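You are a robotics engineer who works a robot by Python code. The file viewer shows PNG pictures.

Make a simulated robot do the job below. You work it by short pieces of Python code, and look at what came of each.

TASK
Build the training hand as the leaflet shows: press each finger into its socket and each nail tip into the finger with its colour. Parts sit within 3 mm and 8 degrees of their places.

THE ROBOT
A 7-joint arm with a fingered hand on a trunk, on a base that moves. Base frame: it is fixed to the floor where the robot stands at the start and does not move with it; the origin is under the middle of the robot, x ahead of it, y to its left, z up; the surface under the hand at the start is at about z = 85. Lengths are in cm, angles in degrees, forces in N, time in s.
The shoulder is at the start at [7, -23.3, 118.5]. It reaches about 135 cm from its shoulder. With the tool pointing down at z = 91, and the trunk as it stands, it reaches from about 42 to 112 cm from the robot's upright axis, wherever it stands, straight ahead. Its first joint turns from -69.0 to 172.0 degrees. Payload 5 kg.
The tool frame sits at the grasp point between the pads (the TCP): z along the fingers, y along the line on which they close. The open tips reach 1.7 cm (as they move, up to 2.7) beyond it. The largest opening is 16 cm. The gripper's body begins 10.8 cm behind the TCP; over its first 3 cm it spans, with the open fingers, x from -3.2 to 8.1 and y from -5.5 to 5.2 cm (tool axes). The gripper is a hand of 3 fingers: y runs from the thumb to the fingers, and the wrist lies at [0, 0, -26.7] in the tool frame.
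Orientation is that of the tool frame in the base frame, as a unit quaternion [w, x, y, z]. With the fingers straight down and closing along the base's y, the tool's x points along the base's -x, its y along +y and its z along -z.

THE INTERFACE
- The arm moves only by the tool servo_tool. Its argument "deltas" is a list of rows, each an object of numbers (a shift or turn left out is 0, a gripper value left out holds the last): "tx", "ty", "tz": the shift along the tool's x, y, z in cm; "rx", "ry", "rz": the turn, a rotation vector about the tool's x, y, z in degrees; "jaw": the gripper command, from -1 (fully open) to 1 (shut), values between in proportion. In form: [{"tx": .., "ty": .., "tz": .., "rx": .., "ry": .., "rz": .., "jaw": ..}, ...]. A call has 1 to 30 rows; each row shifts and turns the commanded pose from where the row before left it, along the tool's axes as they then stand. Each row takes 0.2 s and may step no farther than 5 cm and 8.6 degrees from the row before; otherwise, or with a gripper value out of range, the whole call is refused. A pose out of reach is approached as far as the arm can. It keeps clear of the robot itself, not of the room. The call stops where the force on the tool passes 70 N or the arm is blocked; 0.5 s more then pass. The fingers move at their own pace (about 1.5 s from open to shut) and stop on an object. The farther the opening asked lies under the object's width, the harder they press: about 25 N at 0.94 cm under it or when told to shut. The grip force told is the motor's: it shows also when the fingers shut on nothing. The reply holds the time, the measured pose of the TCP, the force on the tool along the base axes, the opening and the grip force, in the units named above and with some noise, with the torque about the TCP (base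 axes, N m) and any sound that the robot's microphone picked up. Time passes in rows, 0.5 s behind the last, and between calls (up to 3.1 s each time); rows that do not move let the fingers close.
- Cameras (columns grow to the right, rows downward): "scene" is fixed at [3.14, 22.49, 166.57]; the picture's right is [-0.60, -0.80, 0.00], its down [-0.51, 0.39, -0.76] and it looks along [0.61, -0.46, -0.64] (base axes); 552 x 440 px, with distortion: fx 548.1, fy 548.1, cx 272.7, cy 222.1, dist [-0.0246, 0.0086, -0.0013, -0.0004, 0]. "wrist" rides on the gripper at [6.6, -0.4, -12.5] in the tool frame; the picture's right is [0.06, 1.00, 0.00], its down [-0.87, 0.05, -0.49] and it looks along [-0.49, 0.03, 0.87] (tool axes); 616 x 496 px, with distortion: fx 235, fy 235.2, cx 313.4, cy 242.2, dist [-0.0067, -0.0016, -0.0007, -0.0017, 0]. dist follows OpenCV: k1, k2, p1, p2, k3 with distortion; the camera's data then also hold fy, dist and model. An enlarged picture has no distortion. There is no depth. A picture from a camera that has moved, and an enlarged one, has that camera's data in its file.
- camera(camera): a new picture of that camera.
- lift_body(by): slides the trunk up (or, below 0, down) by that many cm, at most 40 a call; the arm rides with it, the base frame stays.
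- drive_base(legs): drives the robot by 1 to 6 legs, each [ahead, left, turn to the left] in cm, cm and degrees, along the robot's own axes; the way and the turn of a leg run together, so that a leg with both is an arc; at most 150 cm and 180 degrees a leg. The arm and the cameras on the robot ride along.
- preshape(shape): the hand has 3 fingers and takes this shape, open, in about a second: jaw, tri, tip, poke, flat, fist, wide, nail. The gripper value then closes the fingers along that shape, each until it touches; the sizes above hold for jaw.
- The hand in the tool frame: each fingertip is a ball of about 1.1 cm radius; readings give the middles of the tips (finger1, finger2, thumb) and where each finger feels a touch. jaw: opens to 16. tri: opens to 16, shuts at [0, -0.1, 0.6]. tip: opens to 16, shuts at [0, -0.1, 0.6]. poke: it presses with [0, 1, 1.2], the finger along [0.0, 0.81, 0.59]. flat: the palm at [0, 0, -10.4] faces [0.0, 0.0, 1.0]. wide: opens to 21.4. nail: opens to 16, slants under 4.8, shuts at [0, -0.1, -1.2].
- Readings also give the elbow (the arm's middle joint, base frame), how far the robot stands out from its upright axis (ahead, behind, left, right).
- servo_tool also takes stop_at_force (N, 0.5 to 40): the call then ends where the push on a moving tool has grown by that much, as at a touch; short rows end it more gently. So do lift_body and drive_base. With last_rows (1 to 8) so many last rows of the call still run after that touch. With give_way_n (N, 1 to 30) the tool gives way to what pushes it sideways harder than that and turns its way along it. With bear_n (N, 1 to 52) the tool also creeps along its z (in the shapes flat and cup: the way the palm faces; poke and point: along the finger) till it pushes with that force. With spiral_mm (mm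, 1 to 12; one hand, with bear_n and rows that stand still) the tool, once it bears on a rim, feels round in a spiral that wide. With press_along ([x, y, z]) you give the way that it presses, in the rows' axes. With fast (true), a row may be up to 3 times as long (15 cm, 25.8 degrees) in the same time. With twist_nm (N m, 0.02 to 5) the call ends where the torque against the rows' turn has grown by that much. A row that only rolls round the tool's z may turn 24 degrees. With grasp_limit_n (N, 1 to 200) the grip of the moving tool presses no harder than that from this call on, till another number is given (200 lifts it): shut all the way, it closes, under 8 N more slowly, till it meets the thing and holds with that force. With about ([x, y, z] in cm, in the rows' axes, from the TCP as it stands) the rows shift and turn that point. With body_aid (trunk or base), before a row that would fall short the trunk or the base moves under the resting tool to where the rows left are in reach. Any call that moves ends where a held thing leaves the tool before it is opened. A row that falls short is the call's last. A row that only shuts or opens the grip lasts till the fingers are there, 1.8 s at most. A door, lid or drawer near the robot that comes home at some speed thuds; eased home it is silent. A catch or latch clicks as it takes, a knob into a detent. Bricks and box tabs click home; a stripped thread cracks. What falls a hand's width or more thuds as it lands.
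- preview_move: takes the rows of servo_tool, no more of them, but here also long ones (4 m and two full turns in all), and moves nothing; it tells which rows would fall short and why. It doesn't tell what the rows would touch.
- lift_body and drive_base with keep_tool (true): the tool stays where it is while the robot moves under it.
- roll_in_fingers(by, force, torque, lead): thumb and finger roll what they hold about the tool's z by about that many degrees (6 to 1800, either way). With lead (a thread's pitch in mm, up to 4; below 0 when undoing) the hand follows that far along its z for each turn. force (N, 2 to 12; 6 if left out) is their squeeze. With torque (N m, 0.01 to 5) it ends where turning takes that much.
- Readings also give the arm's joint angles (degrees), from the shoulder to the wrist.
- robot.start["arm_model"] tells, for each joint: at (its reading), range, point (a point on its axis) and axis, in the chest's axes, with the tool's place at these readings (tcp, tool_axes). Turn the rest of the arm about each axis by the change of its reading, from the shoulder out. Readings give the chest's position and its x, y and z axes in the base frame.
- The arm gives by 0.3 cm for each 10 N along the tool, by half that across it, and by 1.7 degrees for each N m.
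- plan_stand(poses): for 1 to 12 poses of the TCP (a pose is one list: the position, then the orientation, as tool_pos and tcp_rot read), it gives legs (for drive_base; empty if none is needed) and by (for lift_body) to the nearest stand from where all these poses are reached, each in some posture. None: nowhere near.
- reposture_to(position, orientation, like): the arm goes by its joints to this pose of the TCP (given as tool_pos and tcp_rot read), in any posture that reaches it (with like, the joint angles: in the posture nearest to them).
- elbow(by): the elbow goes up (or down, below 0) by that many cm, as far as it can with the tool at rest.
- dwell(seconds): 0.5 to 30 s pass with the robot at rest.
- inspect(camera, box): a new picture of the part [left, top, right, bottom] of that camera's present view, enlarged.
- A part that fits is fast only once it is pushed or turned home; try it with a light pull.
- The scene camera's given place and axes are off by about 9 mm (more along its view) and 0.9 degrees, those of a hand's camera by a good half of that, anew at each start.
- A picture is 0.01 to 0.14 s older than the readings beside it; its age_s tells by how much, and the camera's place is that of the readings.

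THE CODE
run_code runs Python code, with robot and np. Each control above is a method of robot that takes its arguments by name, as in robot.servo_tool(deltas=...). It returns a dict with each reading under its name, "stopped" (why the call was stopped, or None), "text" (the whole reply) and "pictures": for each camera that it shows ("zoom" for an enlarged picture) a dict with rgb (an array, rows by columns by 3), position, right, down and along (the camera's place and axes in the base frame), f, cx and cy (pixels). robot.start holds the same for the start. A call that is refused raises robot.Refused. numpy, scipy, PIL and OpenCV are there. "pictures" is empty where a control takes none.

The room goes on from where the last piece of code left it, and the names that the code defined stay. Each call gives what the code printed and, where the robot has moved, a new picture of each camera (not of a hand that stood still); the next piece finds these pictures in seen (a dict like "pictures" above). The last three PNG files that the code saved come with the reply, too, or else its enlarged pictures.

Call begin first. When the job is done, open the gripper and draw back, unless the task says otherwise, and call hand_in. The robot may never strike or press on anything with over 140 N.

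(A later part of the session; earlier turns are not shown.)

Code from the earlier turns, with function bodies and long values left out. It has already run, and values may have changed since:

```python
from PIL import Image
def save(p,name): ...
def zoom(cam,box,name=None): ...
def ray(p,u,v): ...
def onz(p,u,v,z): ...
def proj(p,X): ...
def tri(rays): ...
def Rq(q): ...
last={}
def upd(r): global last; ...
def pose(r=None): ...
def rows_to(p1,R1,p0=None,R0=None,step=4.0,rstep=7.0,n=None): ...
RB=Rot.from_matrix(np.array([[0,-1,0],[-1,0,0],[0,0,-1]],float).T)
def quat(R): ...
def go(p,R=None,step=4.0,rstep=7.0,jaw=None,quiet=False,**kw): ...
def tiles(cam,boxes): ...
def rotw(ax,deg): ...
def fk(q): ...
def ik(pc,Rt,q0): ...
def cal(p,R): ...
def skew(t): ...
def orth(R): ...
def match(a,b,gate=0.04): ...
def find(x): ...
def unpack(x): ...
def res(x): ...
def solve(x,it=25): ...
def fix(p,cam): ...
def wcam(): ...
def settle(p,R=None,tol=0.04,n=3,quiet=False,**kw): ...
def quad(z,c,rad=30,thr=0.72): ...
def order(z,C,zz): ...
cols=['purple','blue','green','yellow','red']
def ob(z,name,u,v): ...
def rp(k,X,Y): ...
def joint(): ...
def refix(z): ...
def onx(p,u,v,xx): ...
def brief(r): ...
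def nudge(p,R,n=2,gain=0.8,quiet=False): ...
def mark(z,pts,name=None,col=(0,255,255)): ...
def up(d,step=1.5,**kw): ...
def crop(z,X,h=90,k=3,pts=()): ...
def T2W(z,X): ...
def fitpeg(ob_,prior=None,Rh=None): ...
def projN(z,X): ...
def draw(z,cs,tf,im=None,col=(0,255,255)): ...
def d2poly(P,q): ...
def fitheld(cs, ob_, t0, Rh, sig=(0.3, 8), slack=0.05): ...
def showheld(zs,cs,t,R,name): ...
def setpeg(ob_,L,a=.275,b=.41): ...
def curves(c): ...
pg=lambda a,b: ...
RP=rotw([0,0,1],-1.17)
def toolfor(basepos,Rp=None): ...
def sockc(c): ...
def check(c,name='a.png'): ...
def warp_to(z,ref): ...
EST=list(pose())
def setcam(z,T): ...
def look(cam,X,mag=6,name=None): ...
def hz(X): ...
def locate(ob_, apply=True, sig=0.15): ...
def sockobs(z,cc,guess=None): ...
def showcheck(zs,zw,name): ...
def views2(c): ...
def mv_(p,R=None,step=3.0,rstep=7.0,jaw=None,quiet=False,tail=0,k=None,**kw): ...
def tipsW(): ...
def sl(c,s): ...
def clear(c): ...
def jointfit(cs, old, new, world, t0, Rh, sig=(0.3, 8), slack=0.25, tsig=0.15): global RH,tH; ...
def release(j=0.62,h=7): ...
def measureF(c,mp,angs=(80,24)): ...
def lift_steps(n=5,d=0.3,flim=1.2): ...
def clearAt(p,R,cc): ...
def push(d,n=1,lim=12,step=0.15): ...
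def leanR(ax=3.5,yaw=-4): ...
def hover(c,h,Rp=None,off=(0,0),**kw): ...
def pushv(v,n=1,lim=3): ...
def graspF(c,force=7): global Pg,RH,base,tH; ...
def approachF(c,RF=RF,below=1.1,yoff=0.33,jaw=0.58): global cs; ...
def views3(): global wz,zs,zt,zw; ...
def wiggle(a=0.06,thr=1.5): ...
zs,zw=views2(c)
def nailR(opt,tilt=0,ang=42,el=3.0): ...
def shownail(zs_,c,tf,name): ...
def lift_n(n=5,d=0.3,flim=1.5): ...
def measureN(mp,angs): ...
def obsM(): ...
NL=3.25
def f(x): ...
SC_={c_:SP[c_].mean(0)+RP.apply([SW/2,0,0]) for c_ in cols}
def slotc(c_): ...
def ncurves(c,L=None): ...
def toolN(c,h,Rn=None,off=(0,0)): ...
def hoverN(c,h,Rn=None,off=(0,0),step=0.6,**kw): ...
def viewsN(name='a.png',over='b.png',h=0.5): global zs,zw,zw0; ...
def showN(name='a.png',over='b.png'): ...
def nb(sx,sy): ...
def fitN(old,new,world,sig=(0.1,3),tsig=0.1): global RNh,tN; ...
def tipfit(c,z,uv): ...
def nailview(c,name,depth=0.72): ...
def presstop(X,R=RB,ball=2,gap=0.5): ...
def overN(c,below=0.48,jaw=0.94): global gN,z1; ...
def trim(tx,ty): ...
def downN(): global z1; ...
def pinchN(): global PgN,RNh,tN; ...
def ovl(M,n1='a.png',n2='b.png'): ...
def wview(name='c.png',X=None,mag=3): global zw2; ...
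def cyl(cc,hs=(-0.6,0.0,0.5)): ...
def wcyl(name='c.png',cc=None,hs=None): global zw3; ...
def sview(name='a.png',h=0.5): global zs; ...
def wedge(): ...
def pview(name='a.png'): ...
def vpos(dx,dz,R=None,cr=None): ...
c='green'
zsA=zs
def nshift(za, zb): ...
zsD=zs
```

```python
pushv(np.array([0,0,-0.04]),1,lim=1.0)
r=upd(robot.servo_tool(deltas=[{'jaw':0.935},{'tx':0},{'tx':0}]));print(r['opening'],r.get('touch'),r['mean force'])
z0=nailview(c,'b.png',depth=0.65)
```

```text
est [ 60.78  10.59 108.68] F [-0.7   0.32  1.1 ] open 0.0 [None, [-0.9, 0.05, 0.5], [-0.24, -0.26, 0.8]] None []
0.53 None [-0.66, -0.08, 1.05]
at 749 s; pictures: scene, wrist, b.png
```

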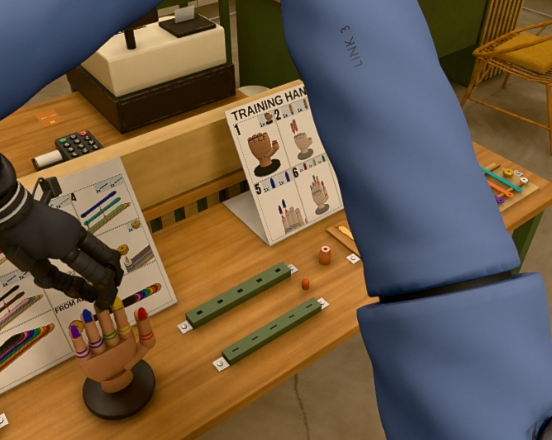

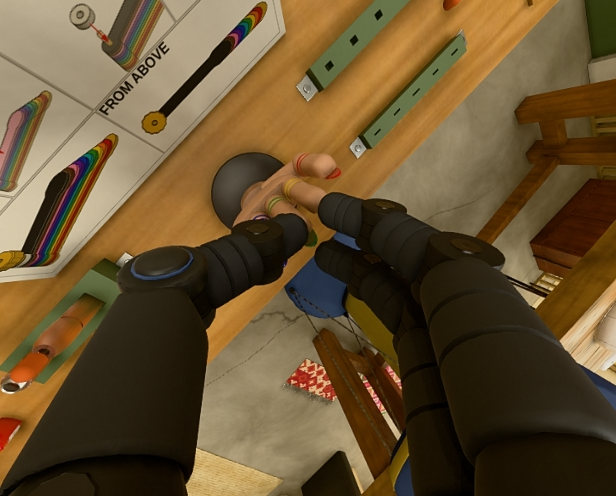

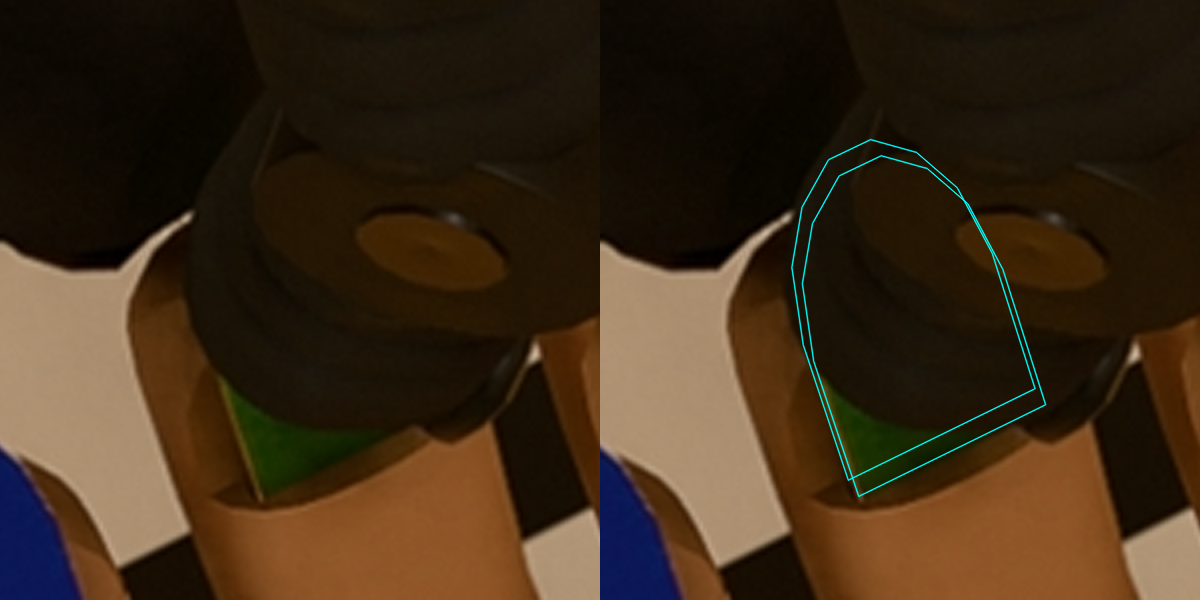

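```python
mv_(EST[0]+[0,0,1.5],step=0.4,stop_at_force=2.5);mv_(EST[0]+[0,0,2.5],step=1,stop_at_force=2,tail=2)
print(last['joint angles'],'reach' in last['text'])
z=nailview(c,'a.png',depth=0.65)
```

```text
t 749.6 est [ 60.783  10.594 110.185] read-est [0.037 0.056 0.045] [ 0. -0. -0.] F [-0.8, -0.4, 0.1] open 0.48 grip 0.0 stop None []
t 751.3 est [ 60.821  10.59  112.692] read-est [ 0.089 -0.01   0.018] [ 0. -0. -0.] F [0.09, -0.03, 0.12] open 0.48 grip 0.1 stop None []
[-35.0, 146.9, 36.7, 116.1, -80.3, 37.0, -51.2] False
at 751 s; pictures: scene, wrist, a.png
```

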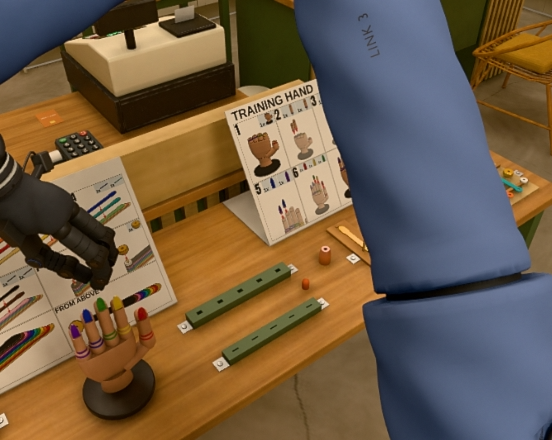

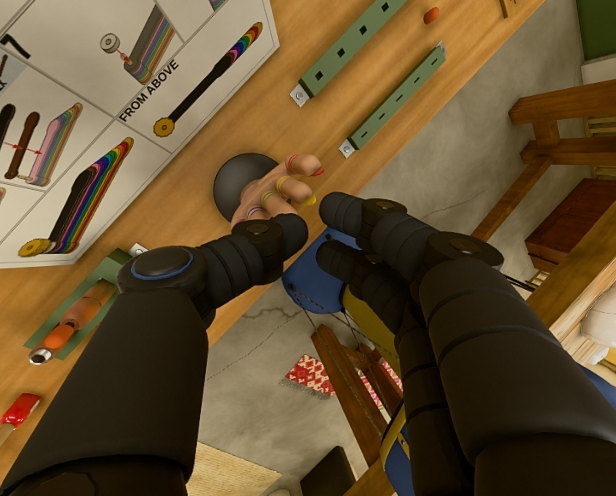

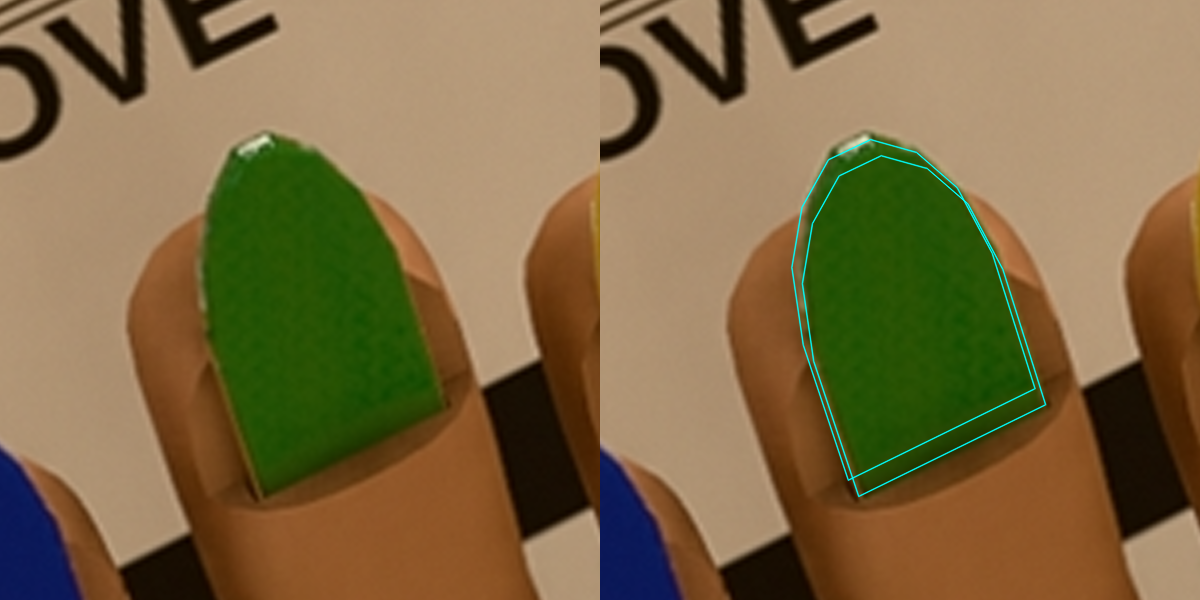

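```python
Rv=rotw([1,0,0],11)*toolN(c,0)[1];print(Rv.as_matrix()[:,2]);print([(vpos(-0.03,-0.3)+Rv.apply(b)).round(2) for b in [[1.5,0.6,0.53],[-1.5,0.5,0.53],[0,-0.65,0.45]]])
mv_(vpos(-0.03,3.2),Rv,step=1,rstep=2.5,tail=3,k=0.5)
r=upd(robot.servo_tool(deltas=[{'jaw':1.0},{'tx':0},{'tx':0}],grasp_limit_n=10));print(r['fingertips'],r['joint angles'])
mv_(vpos(-0.03,1.2),Rv,step=0.5,tail=1,stop_at_force=1.5,k=0.3)
mv_(vpos(-0.03,0.3),Rv,step=0.25,tail=2,stop_at_force=1.5);print(last.get('touch'))
r=pushv(np.array([0,0,-0.1]),7,lim=3)
pview('a.png');print(last['fingertips'],last['finger_force'])
```

```text
[-0.09  -0.161 -0.983]
[array([ 61.32,   8.83, 108.75]), array([ 59.28,  11.03, 108.58]), array([ 61.16,  10.77, 108.53])]
t 753.2 est [ 60.729  10.352 112.609] read-est [-0.009 -0.042  0.021] [-0.2  0.3  0.2] F [-0.06, 0.06, -0.52] open 0.48 grip 0.0 stop None []
[[1.48, 0.48, 0.59], [-1.48, 0.58, 0.46], [-0.05, -0.73, 0.34]] [-30.8, 140.4, 34.8, 118.2, -73.2, 36.7, -51.1]
t 755.5 est [ 60.708  10.428 110.576] read-est [-0.068  0.082 -0.026] [-0.2  0.1  0.2] F [0.0, 0.3, -0.5] open 0.0 grip 9.7 stop None []
t 757.1 est [ 60.738  10.394 109.687] read-est [-0.018 -0.024 -0.027] [-0.2  0.1  0.2] F [-0.05, 0.21, 0.46] open 0.0 grip 10.3 stop None []
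None
est [ 60.74  10.39 109.59] F [-0.02 -0.14  0.06] open 0.0 None None []
est [ 60.74  10.39 109.49] F [0.16 0.12 0.18] open 0.0 None None []
est [ 60.74  10.39 109.39] F [-0.12  0.2  -0.3 ] open 0.0 None None []
est [ 60.74  10.39 109.29] F [-0.33  0.42  0.25] open 0.0 None None []
est [ 60.74  10.39 109.19] F [-0.22 -0.14  1.27] open 0.0 [None, [-0.83, -0.15, 1.08], None] None []
est [ 60.74  10.39 109.09] F [ 0.19 -0.53  2.42] open 0.0 [None, [-0.86, 0.01, 0.94], None] None ['heard: snap']
[[1.48, 0.48, 0.59], [-1.54, 0.22, 0.31], [0.07, -0.53, 0.26]] 9.9
at 762 s; pictures: scene, wrist, a.png
```

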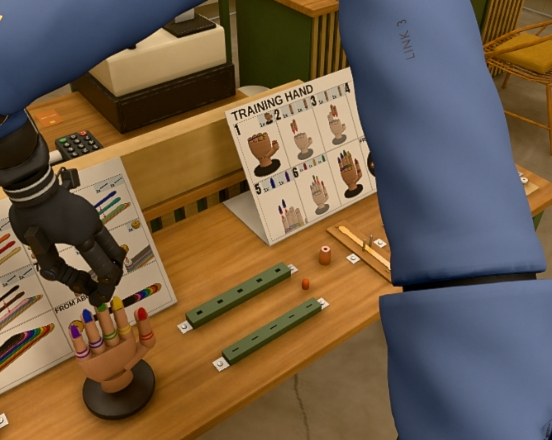

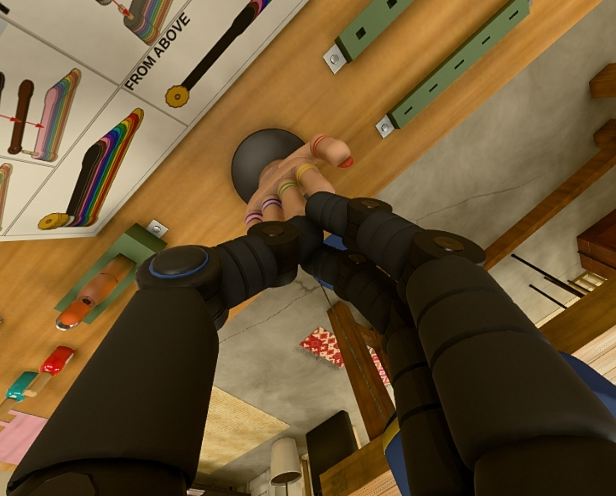

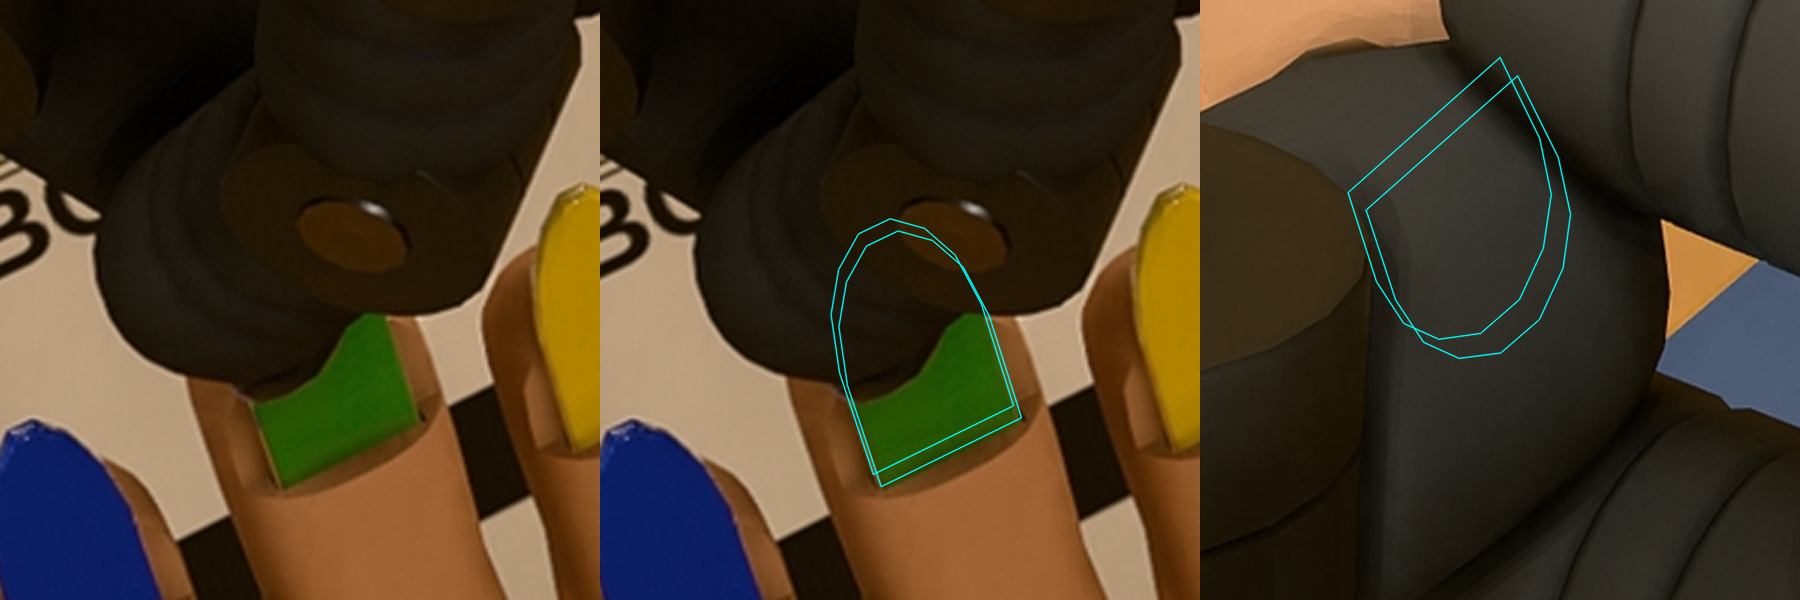

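```python
r=upd(robot.servo_tool(deltas=[{'jaw':0.9,'tz':-0.2},{'tx':0},{'tx':0}]));print(r['opening'],r.get('touch'),r['mean force']);EST[0]=EST[0]+EST[1].apply([0,0,-0.2])
mv_(EST[0]+[0,0,1.5],step=0.5,stop_at_force=2.5);mv_(EST[0]+[0,0,5],step=1,stop_at_force=3)
mv_([60,4,116],RB,step=2,rstep=5,jaw=0.3,tail=2)
z=look('scene',[60.3,10.5,101.5],4);z=crop(z,[60.3,10.5,101.5],215,2);im=z['rgb'].copy()
for cc in cols: draw(z,ncurves(cc,NL-0.63),lambda C:SC_[cc]+[0,0,NL-0.63]+RP.apply(C),im)
Image.fromarray(np.hstack([z['rgb'],im])).save('a.png')
print(last['joint angles'])
```

```text
0.64 None [-0.02, -0.04, -0.16]
t 764.3 est [ 60.756  10.426 110.784] read-est [ 0.124 -0.056  0.036] [ 0.1 -0.   0. ] F [0.5, -0.1, -0.3] open 0.7 grip 0.0 stop None []
t 766.8 est [ 60.721  10.437 115.765] read-est [-0.081  0.023 -0.045] [ 0.1 -0.   0. ] F [0.3, 0.1, -0.3] open 0.7 grip 0.1 stop None []
t 769.4 est [ 60.      4.075 116.01 ] read-est [0.    0.075 0.01 ] [0.2 0.  0. ] F [-0.02, -0.15, -0.07] open 5.45 grip 0.0 stop None []
[-16.6, 130.0, 27.0, 123.7, -70.5, 33.6, -9.7]
at 769 s; pictures: scene, wrist, a.png
```

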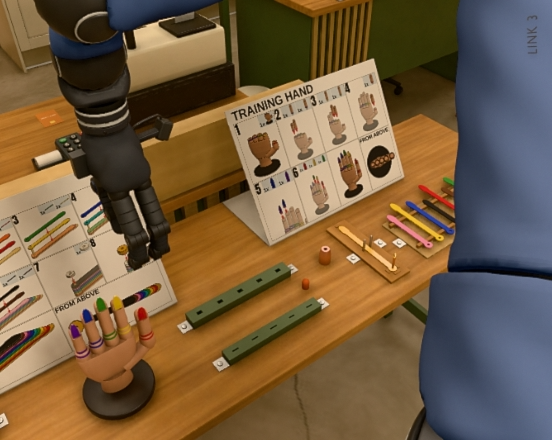

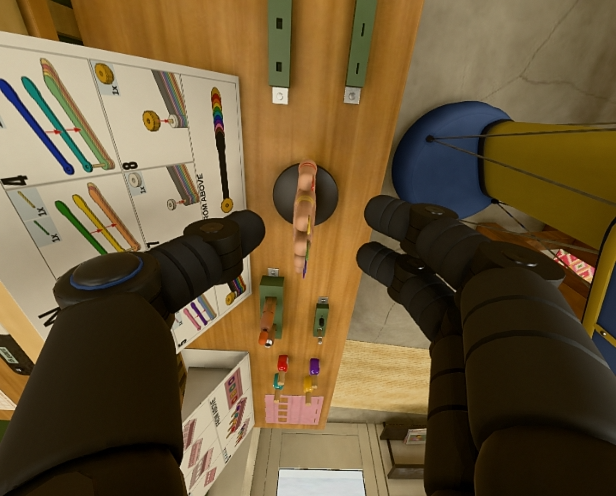

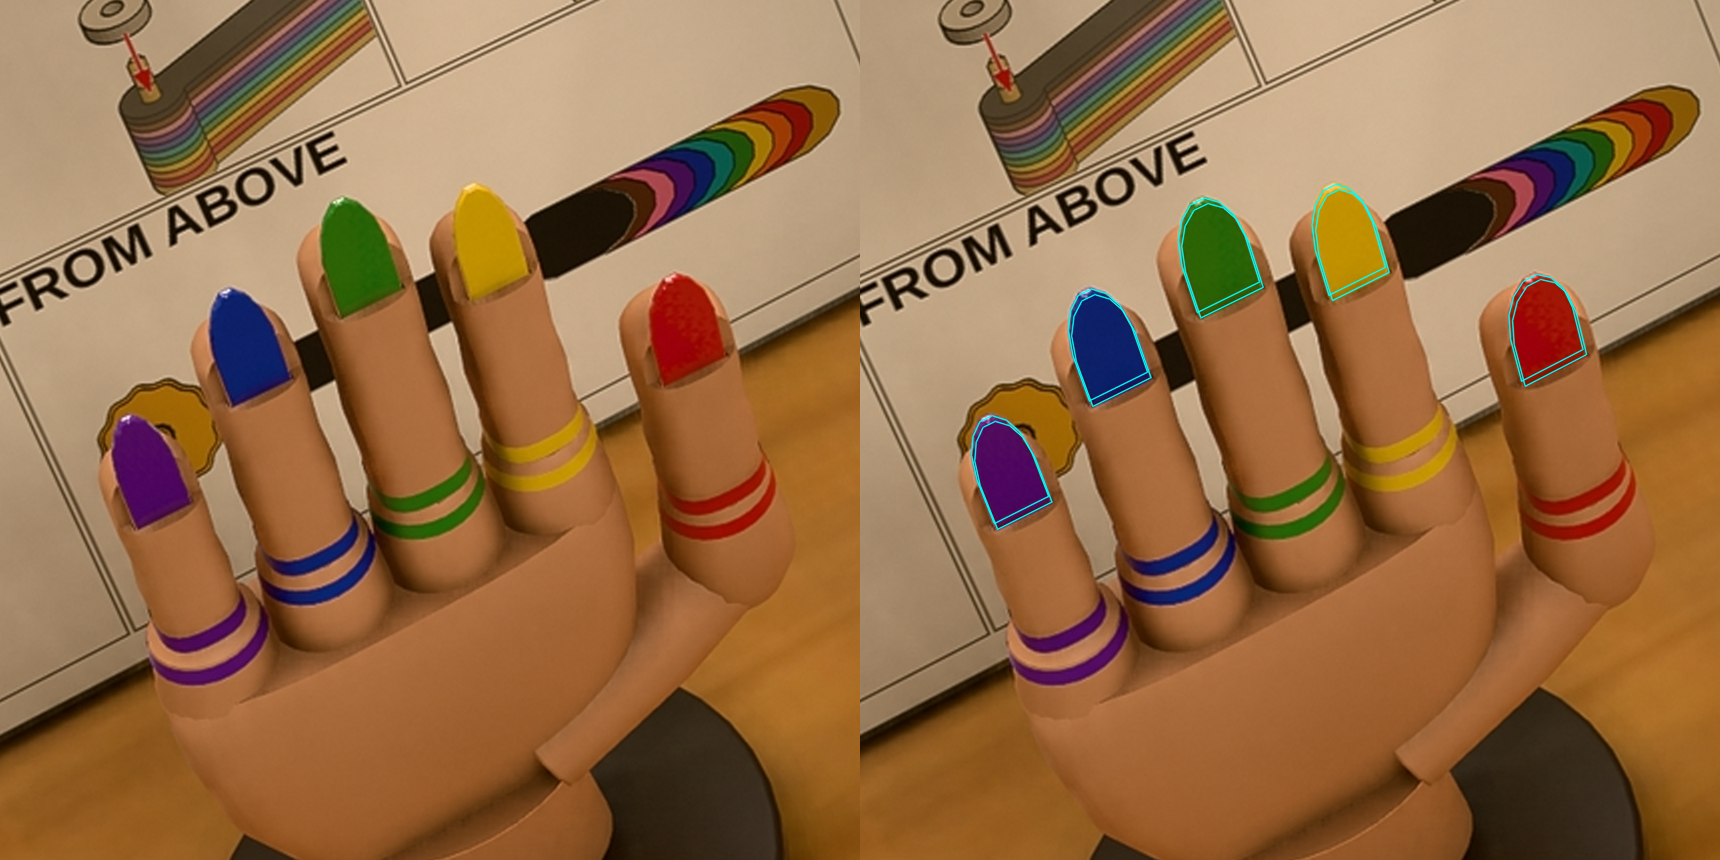

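```python
w=look('wrist',[60.3,9.5,104.5],4);im=w['rgb'].copy()
for cc in cols: draw(w,ncurves(cc,NL-0.63),lambda C:SC_[cc]+[0,0,NL-0.63]+RP.apply(C),im)
Image.fromarray(np.hstack([w['rgb'],im])).resize((1848,744),Image.BICUBIC).save('a.png')
mv_([50,-8,120],RB,step=2.5,tail=1);mv_([44,-14,120],RB,step=2.5,jaw=-1,tail=8)
r=robot.dwell(seconds=2);print(r['opening'],[l for l in r['text'].split('\n') if 'heard' in l])
s=robot.camera(camera='scene')['pictures']['scene']['rgb']
Image.fromarray(np.hstack([robot.start['pictures']['scene']['rgb'],s])).resize((1766,704),Image.LANCZOS).save('b.png')
z=look('scene',[60.3,10.5,97],2.5);Image.fromarray(z['rgb']).resize((1104,886),Image.LANCZOS).save('c.png')
```

```text
t 771.6 est [ 49.99  -8.01 120.  ] read-est [-0.01 -0.01  0.  ] [0.2 0.  0. ] F [-0.7, -1.3, 0.3] open 5.43 grip 0.0 stop None []
t 774.1 est [ 43.945 -14.065 119.97 ] read-est [-0.055 -0.065 -0.03 ] [0.2 0.  0.2] F [-0.16, -0.15, 0.01] open 15.97 grip 0.1 stop None []
15.97 []
at 776 s; pictures: scene, wrist, a.png, b.png, c.png
```

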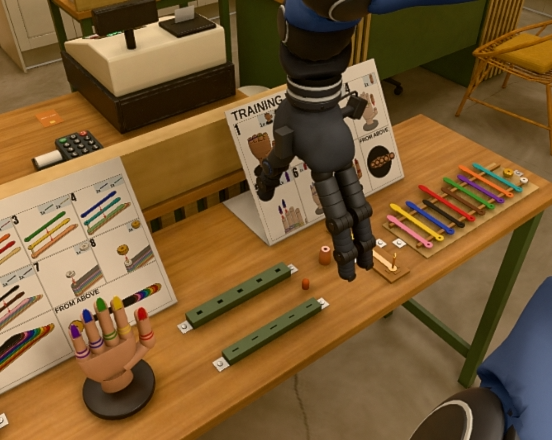

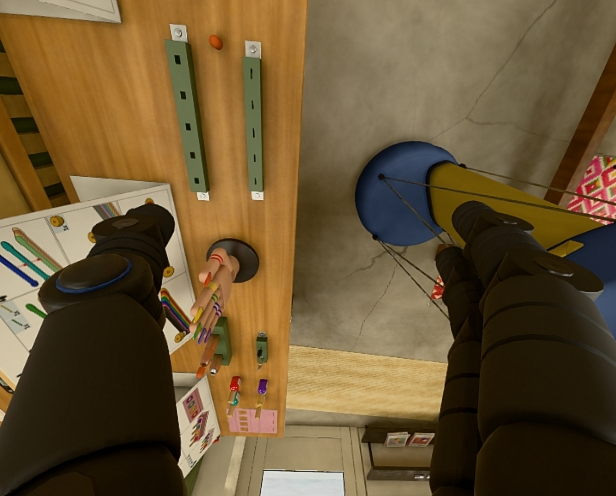

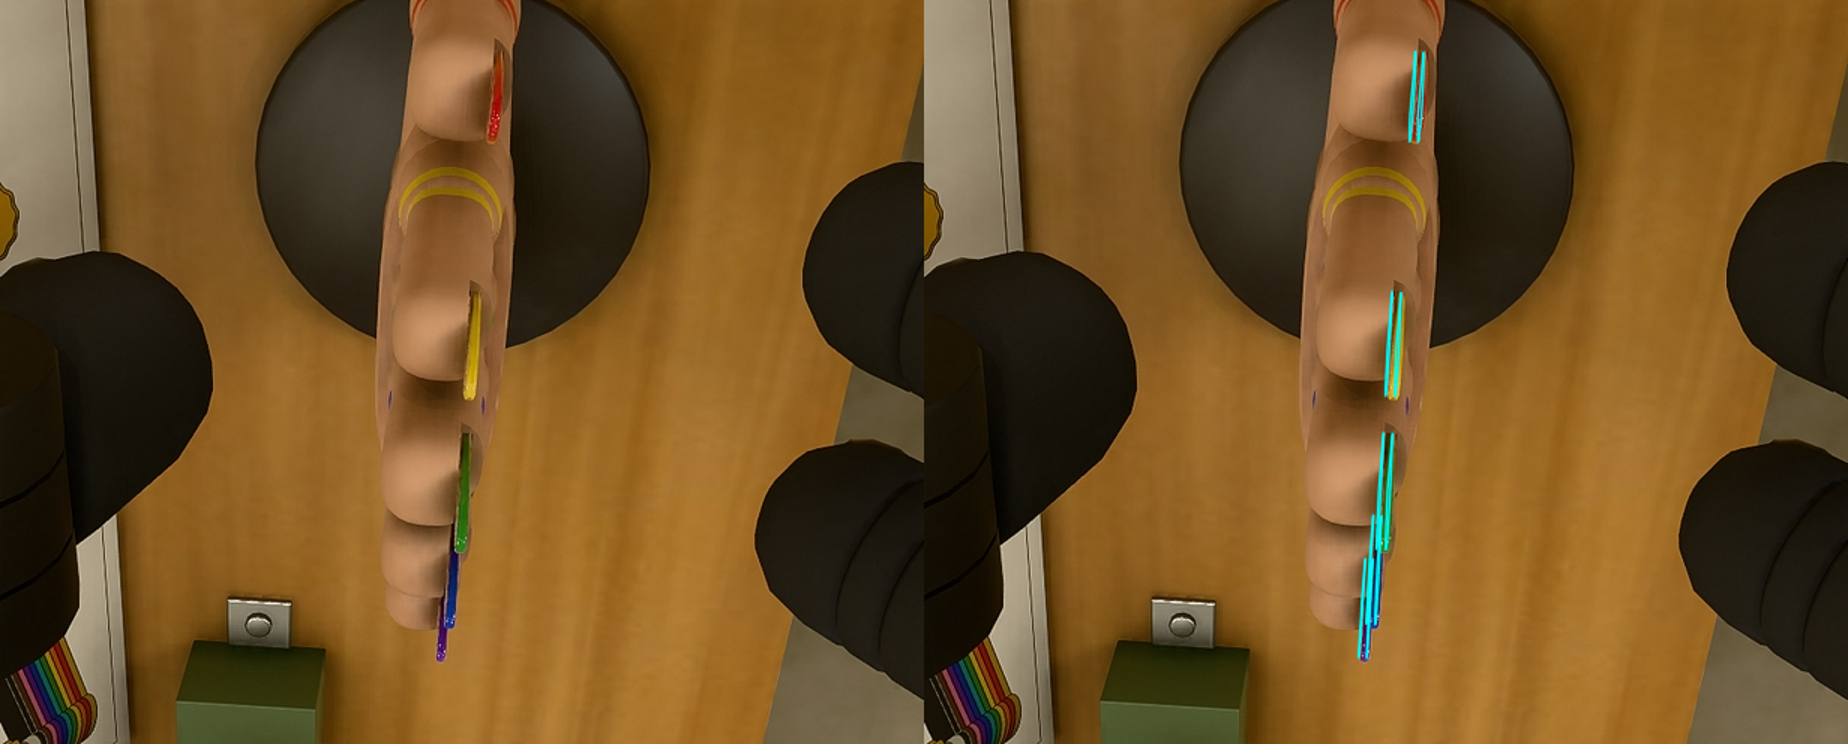

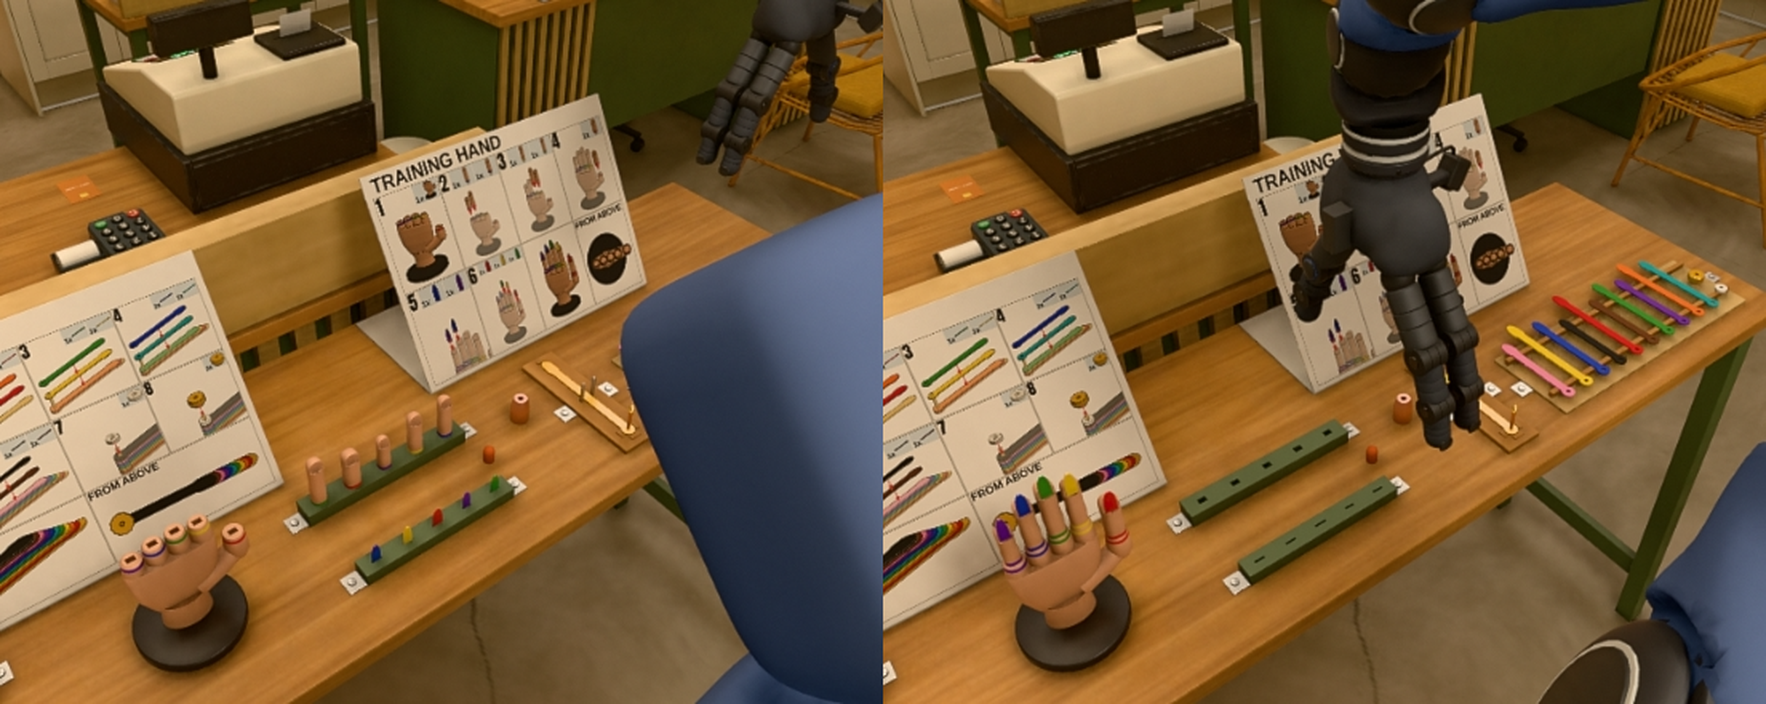

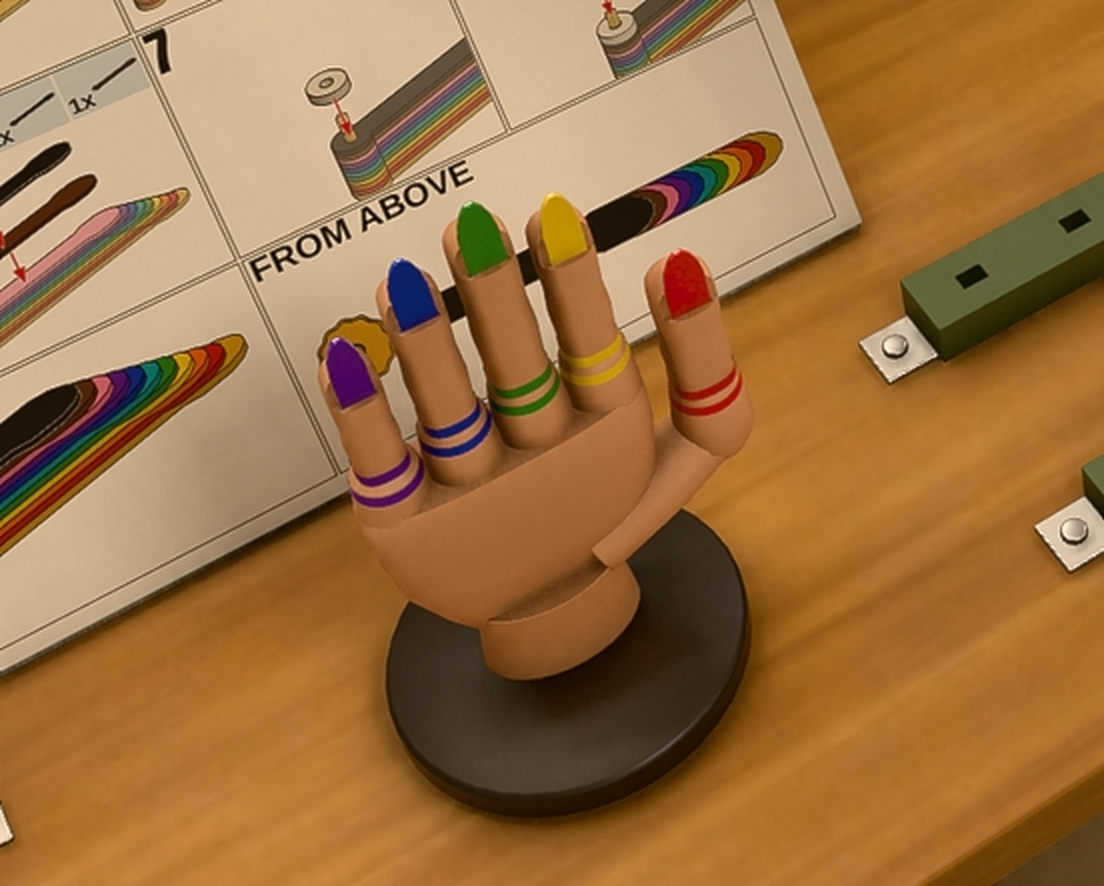

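Request:
hand_in()

```text
Handed in.
```

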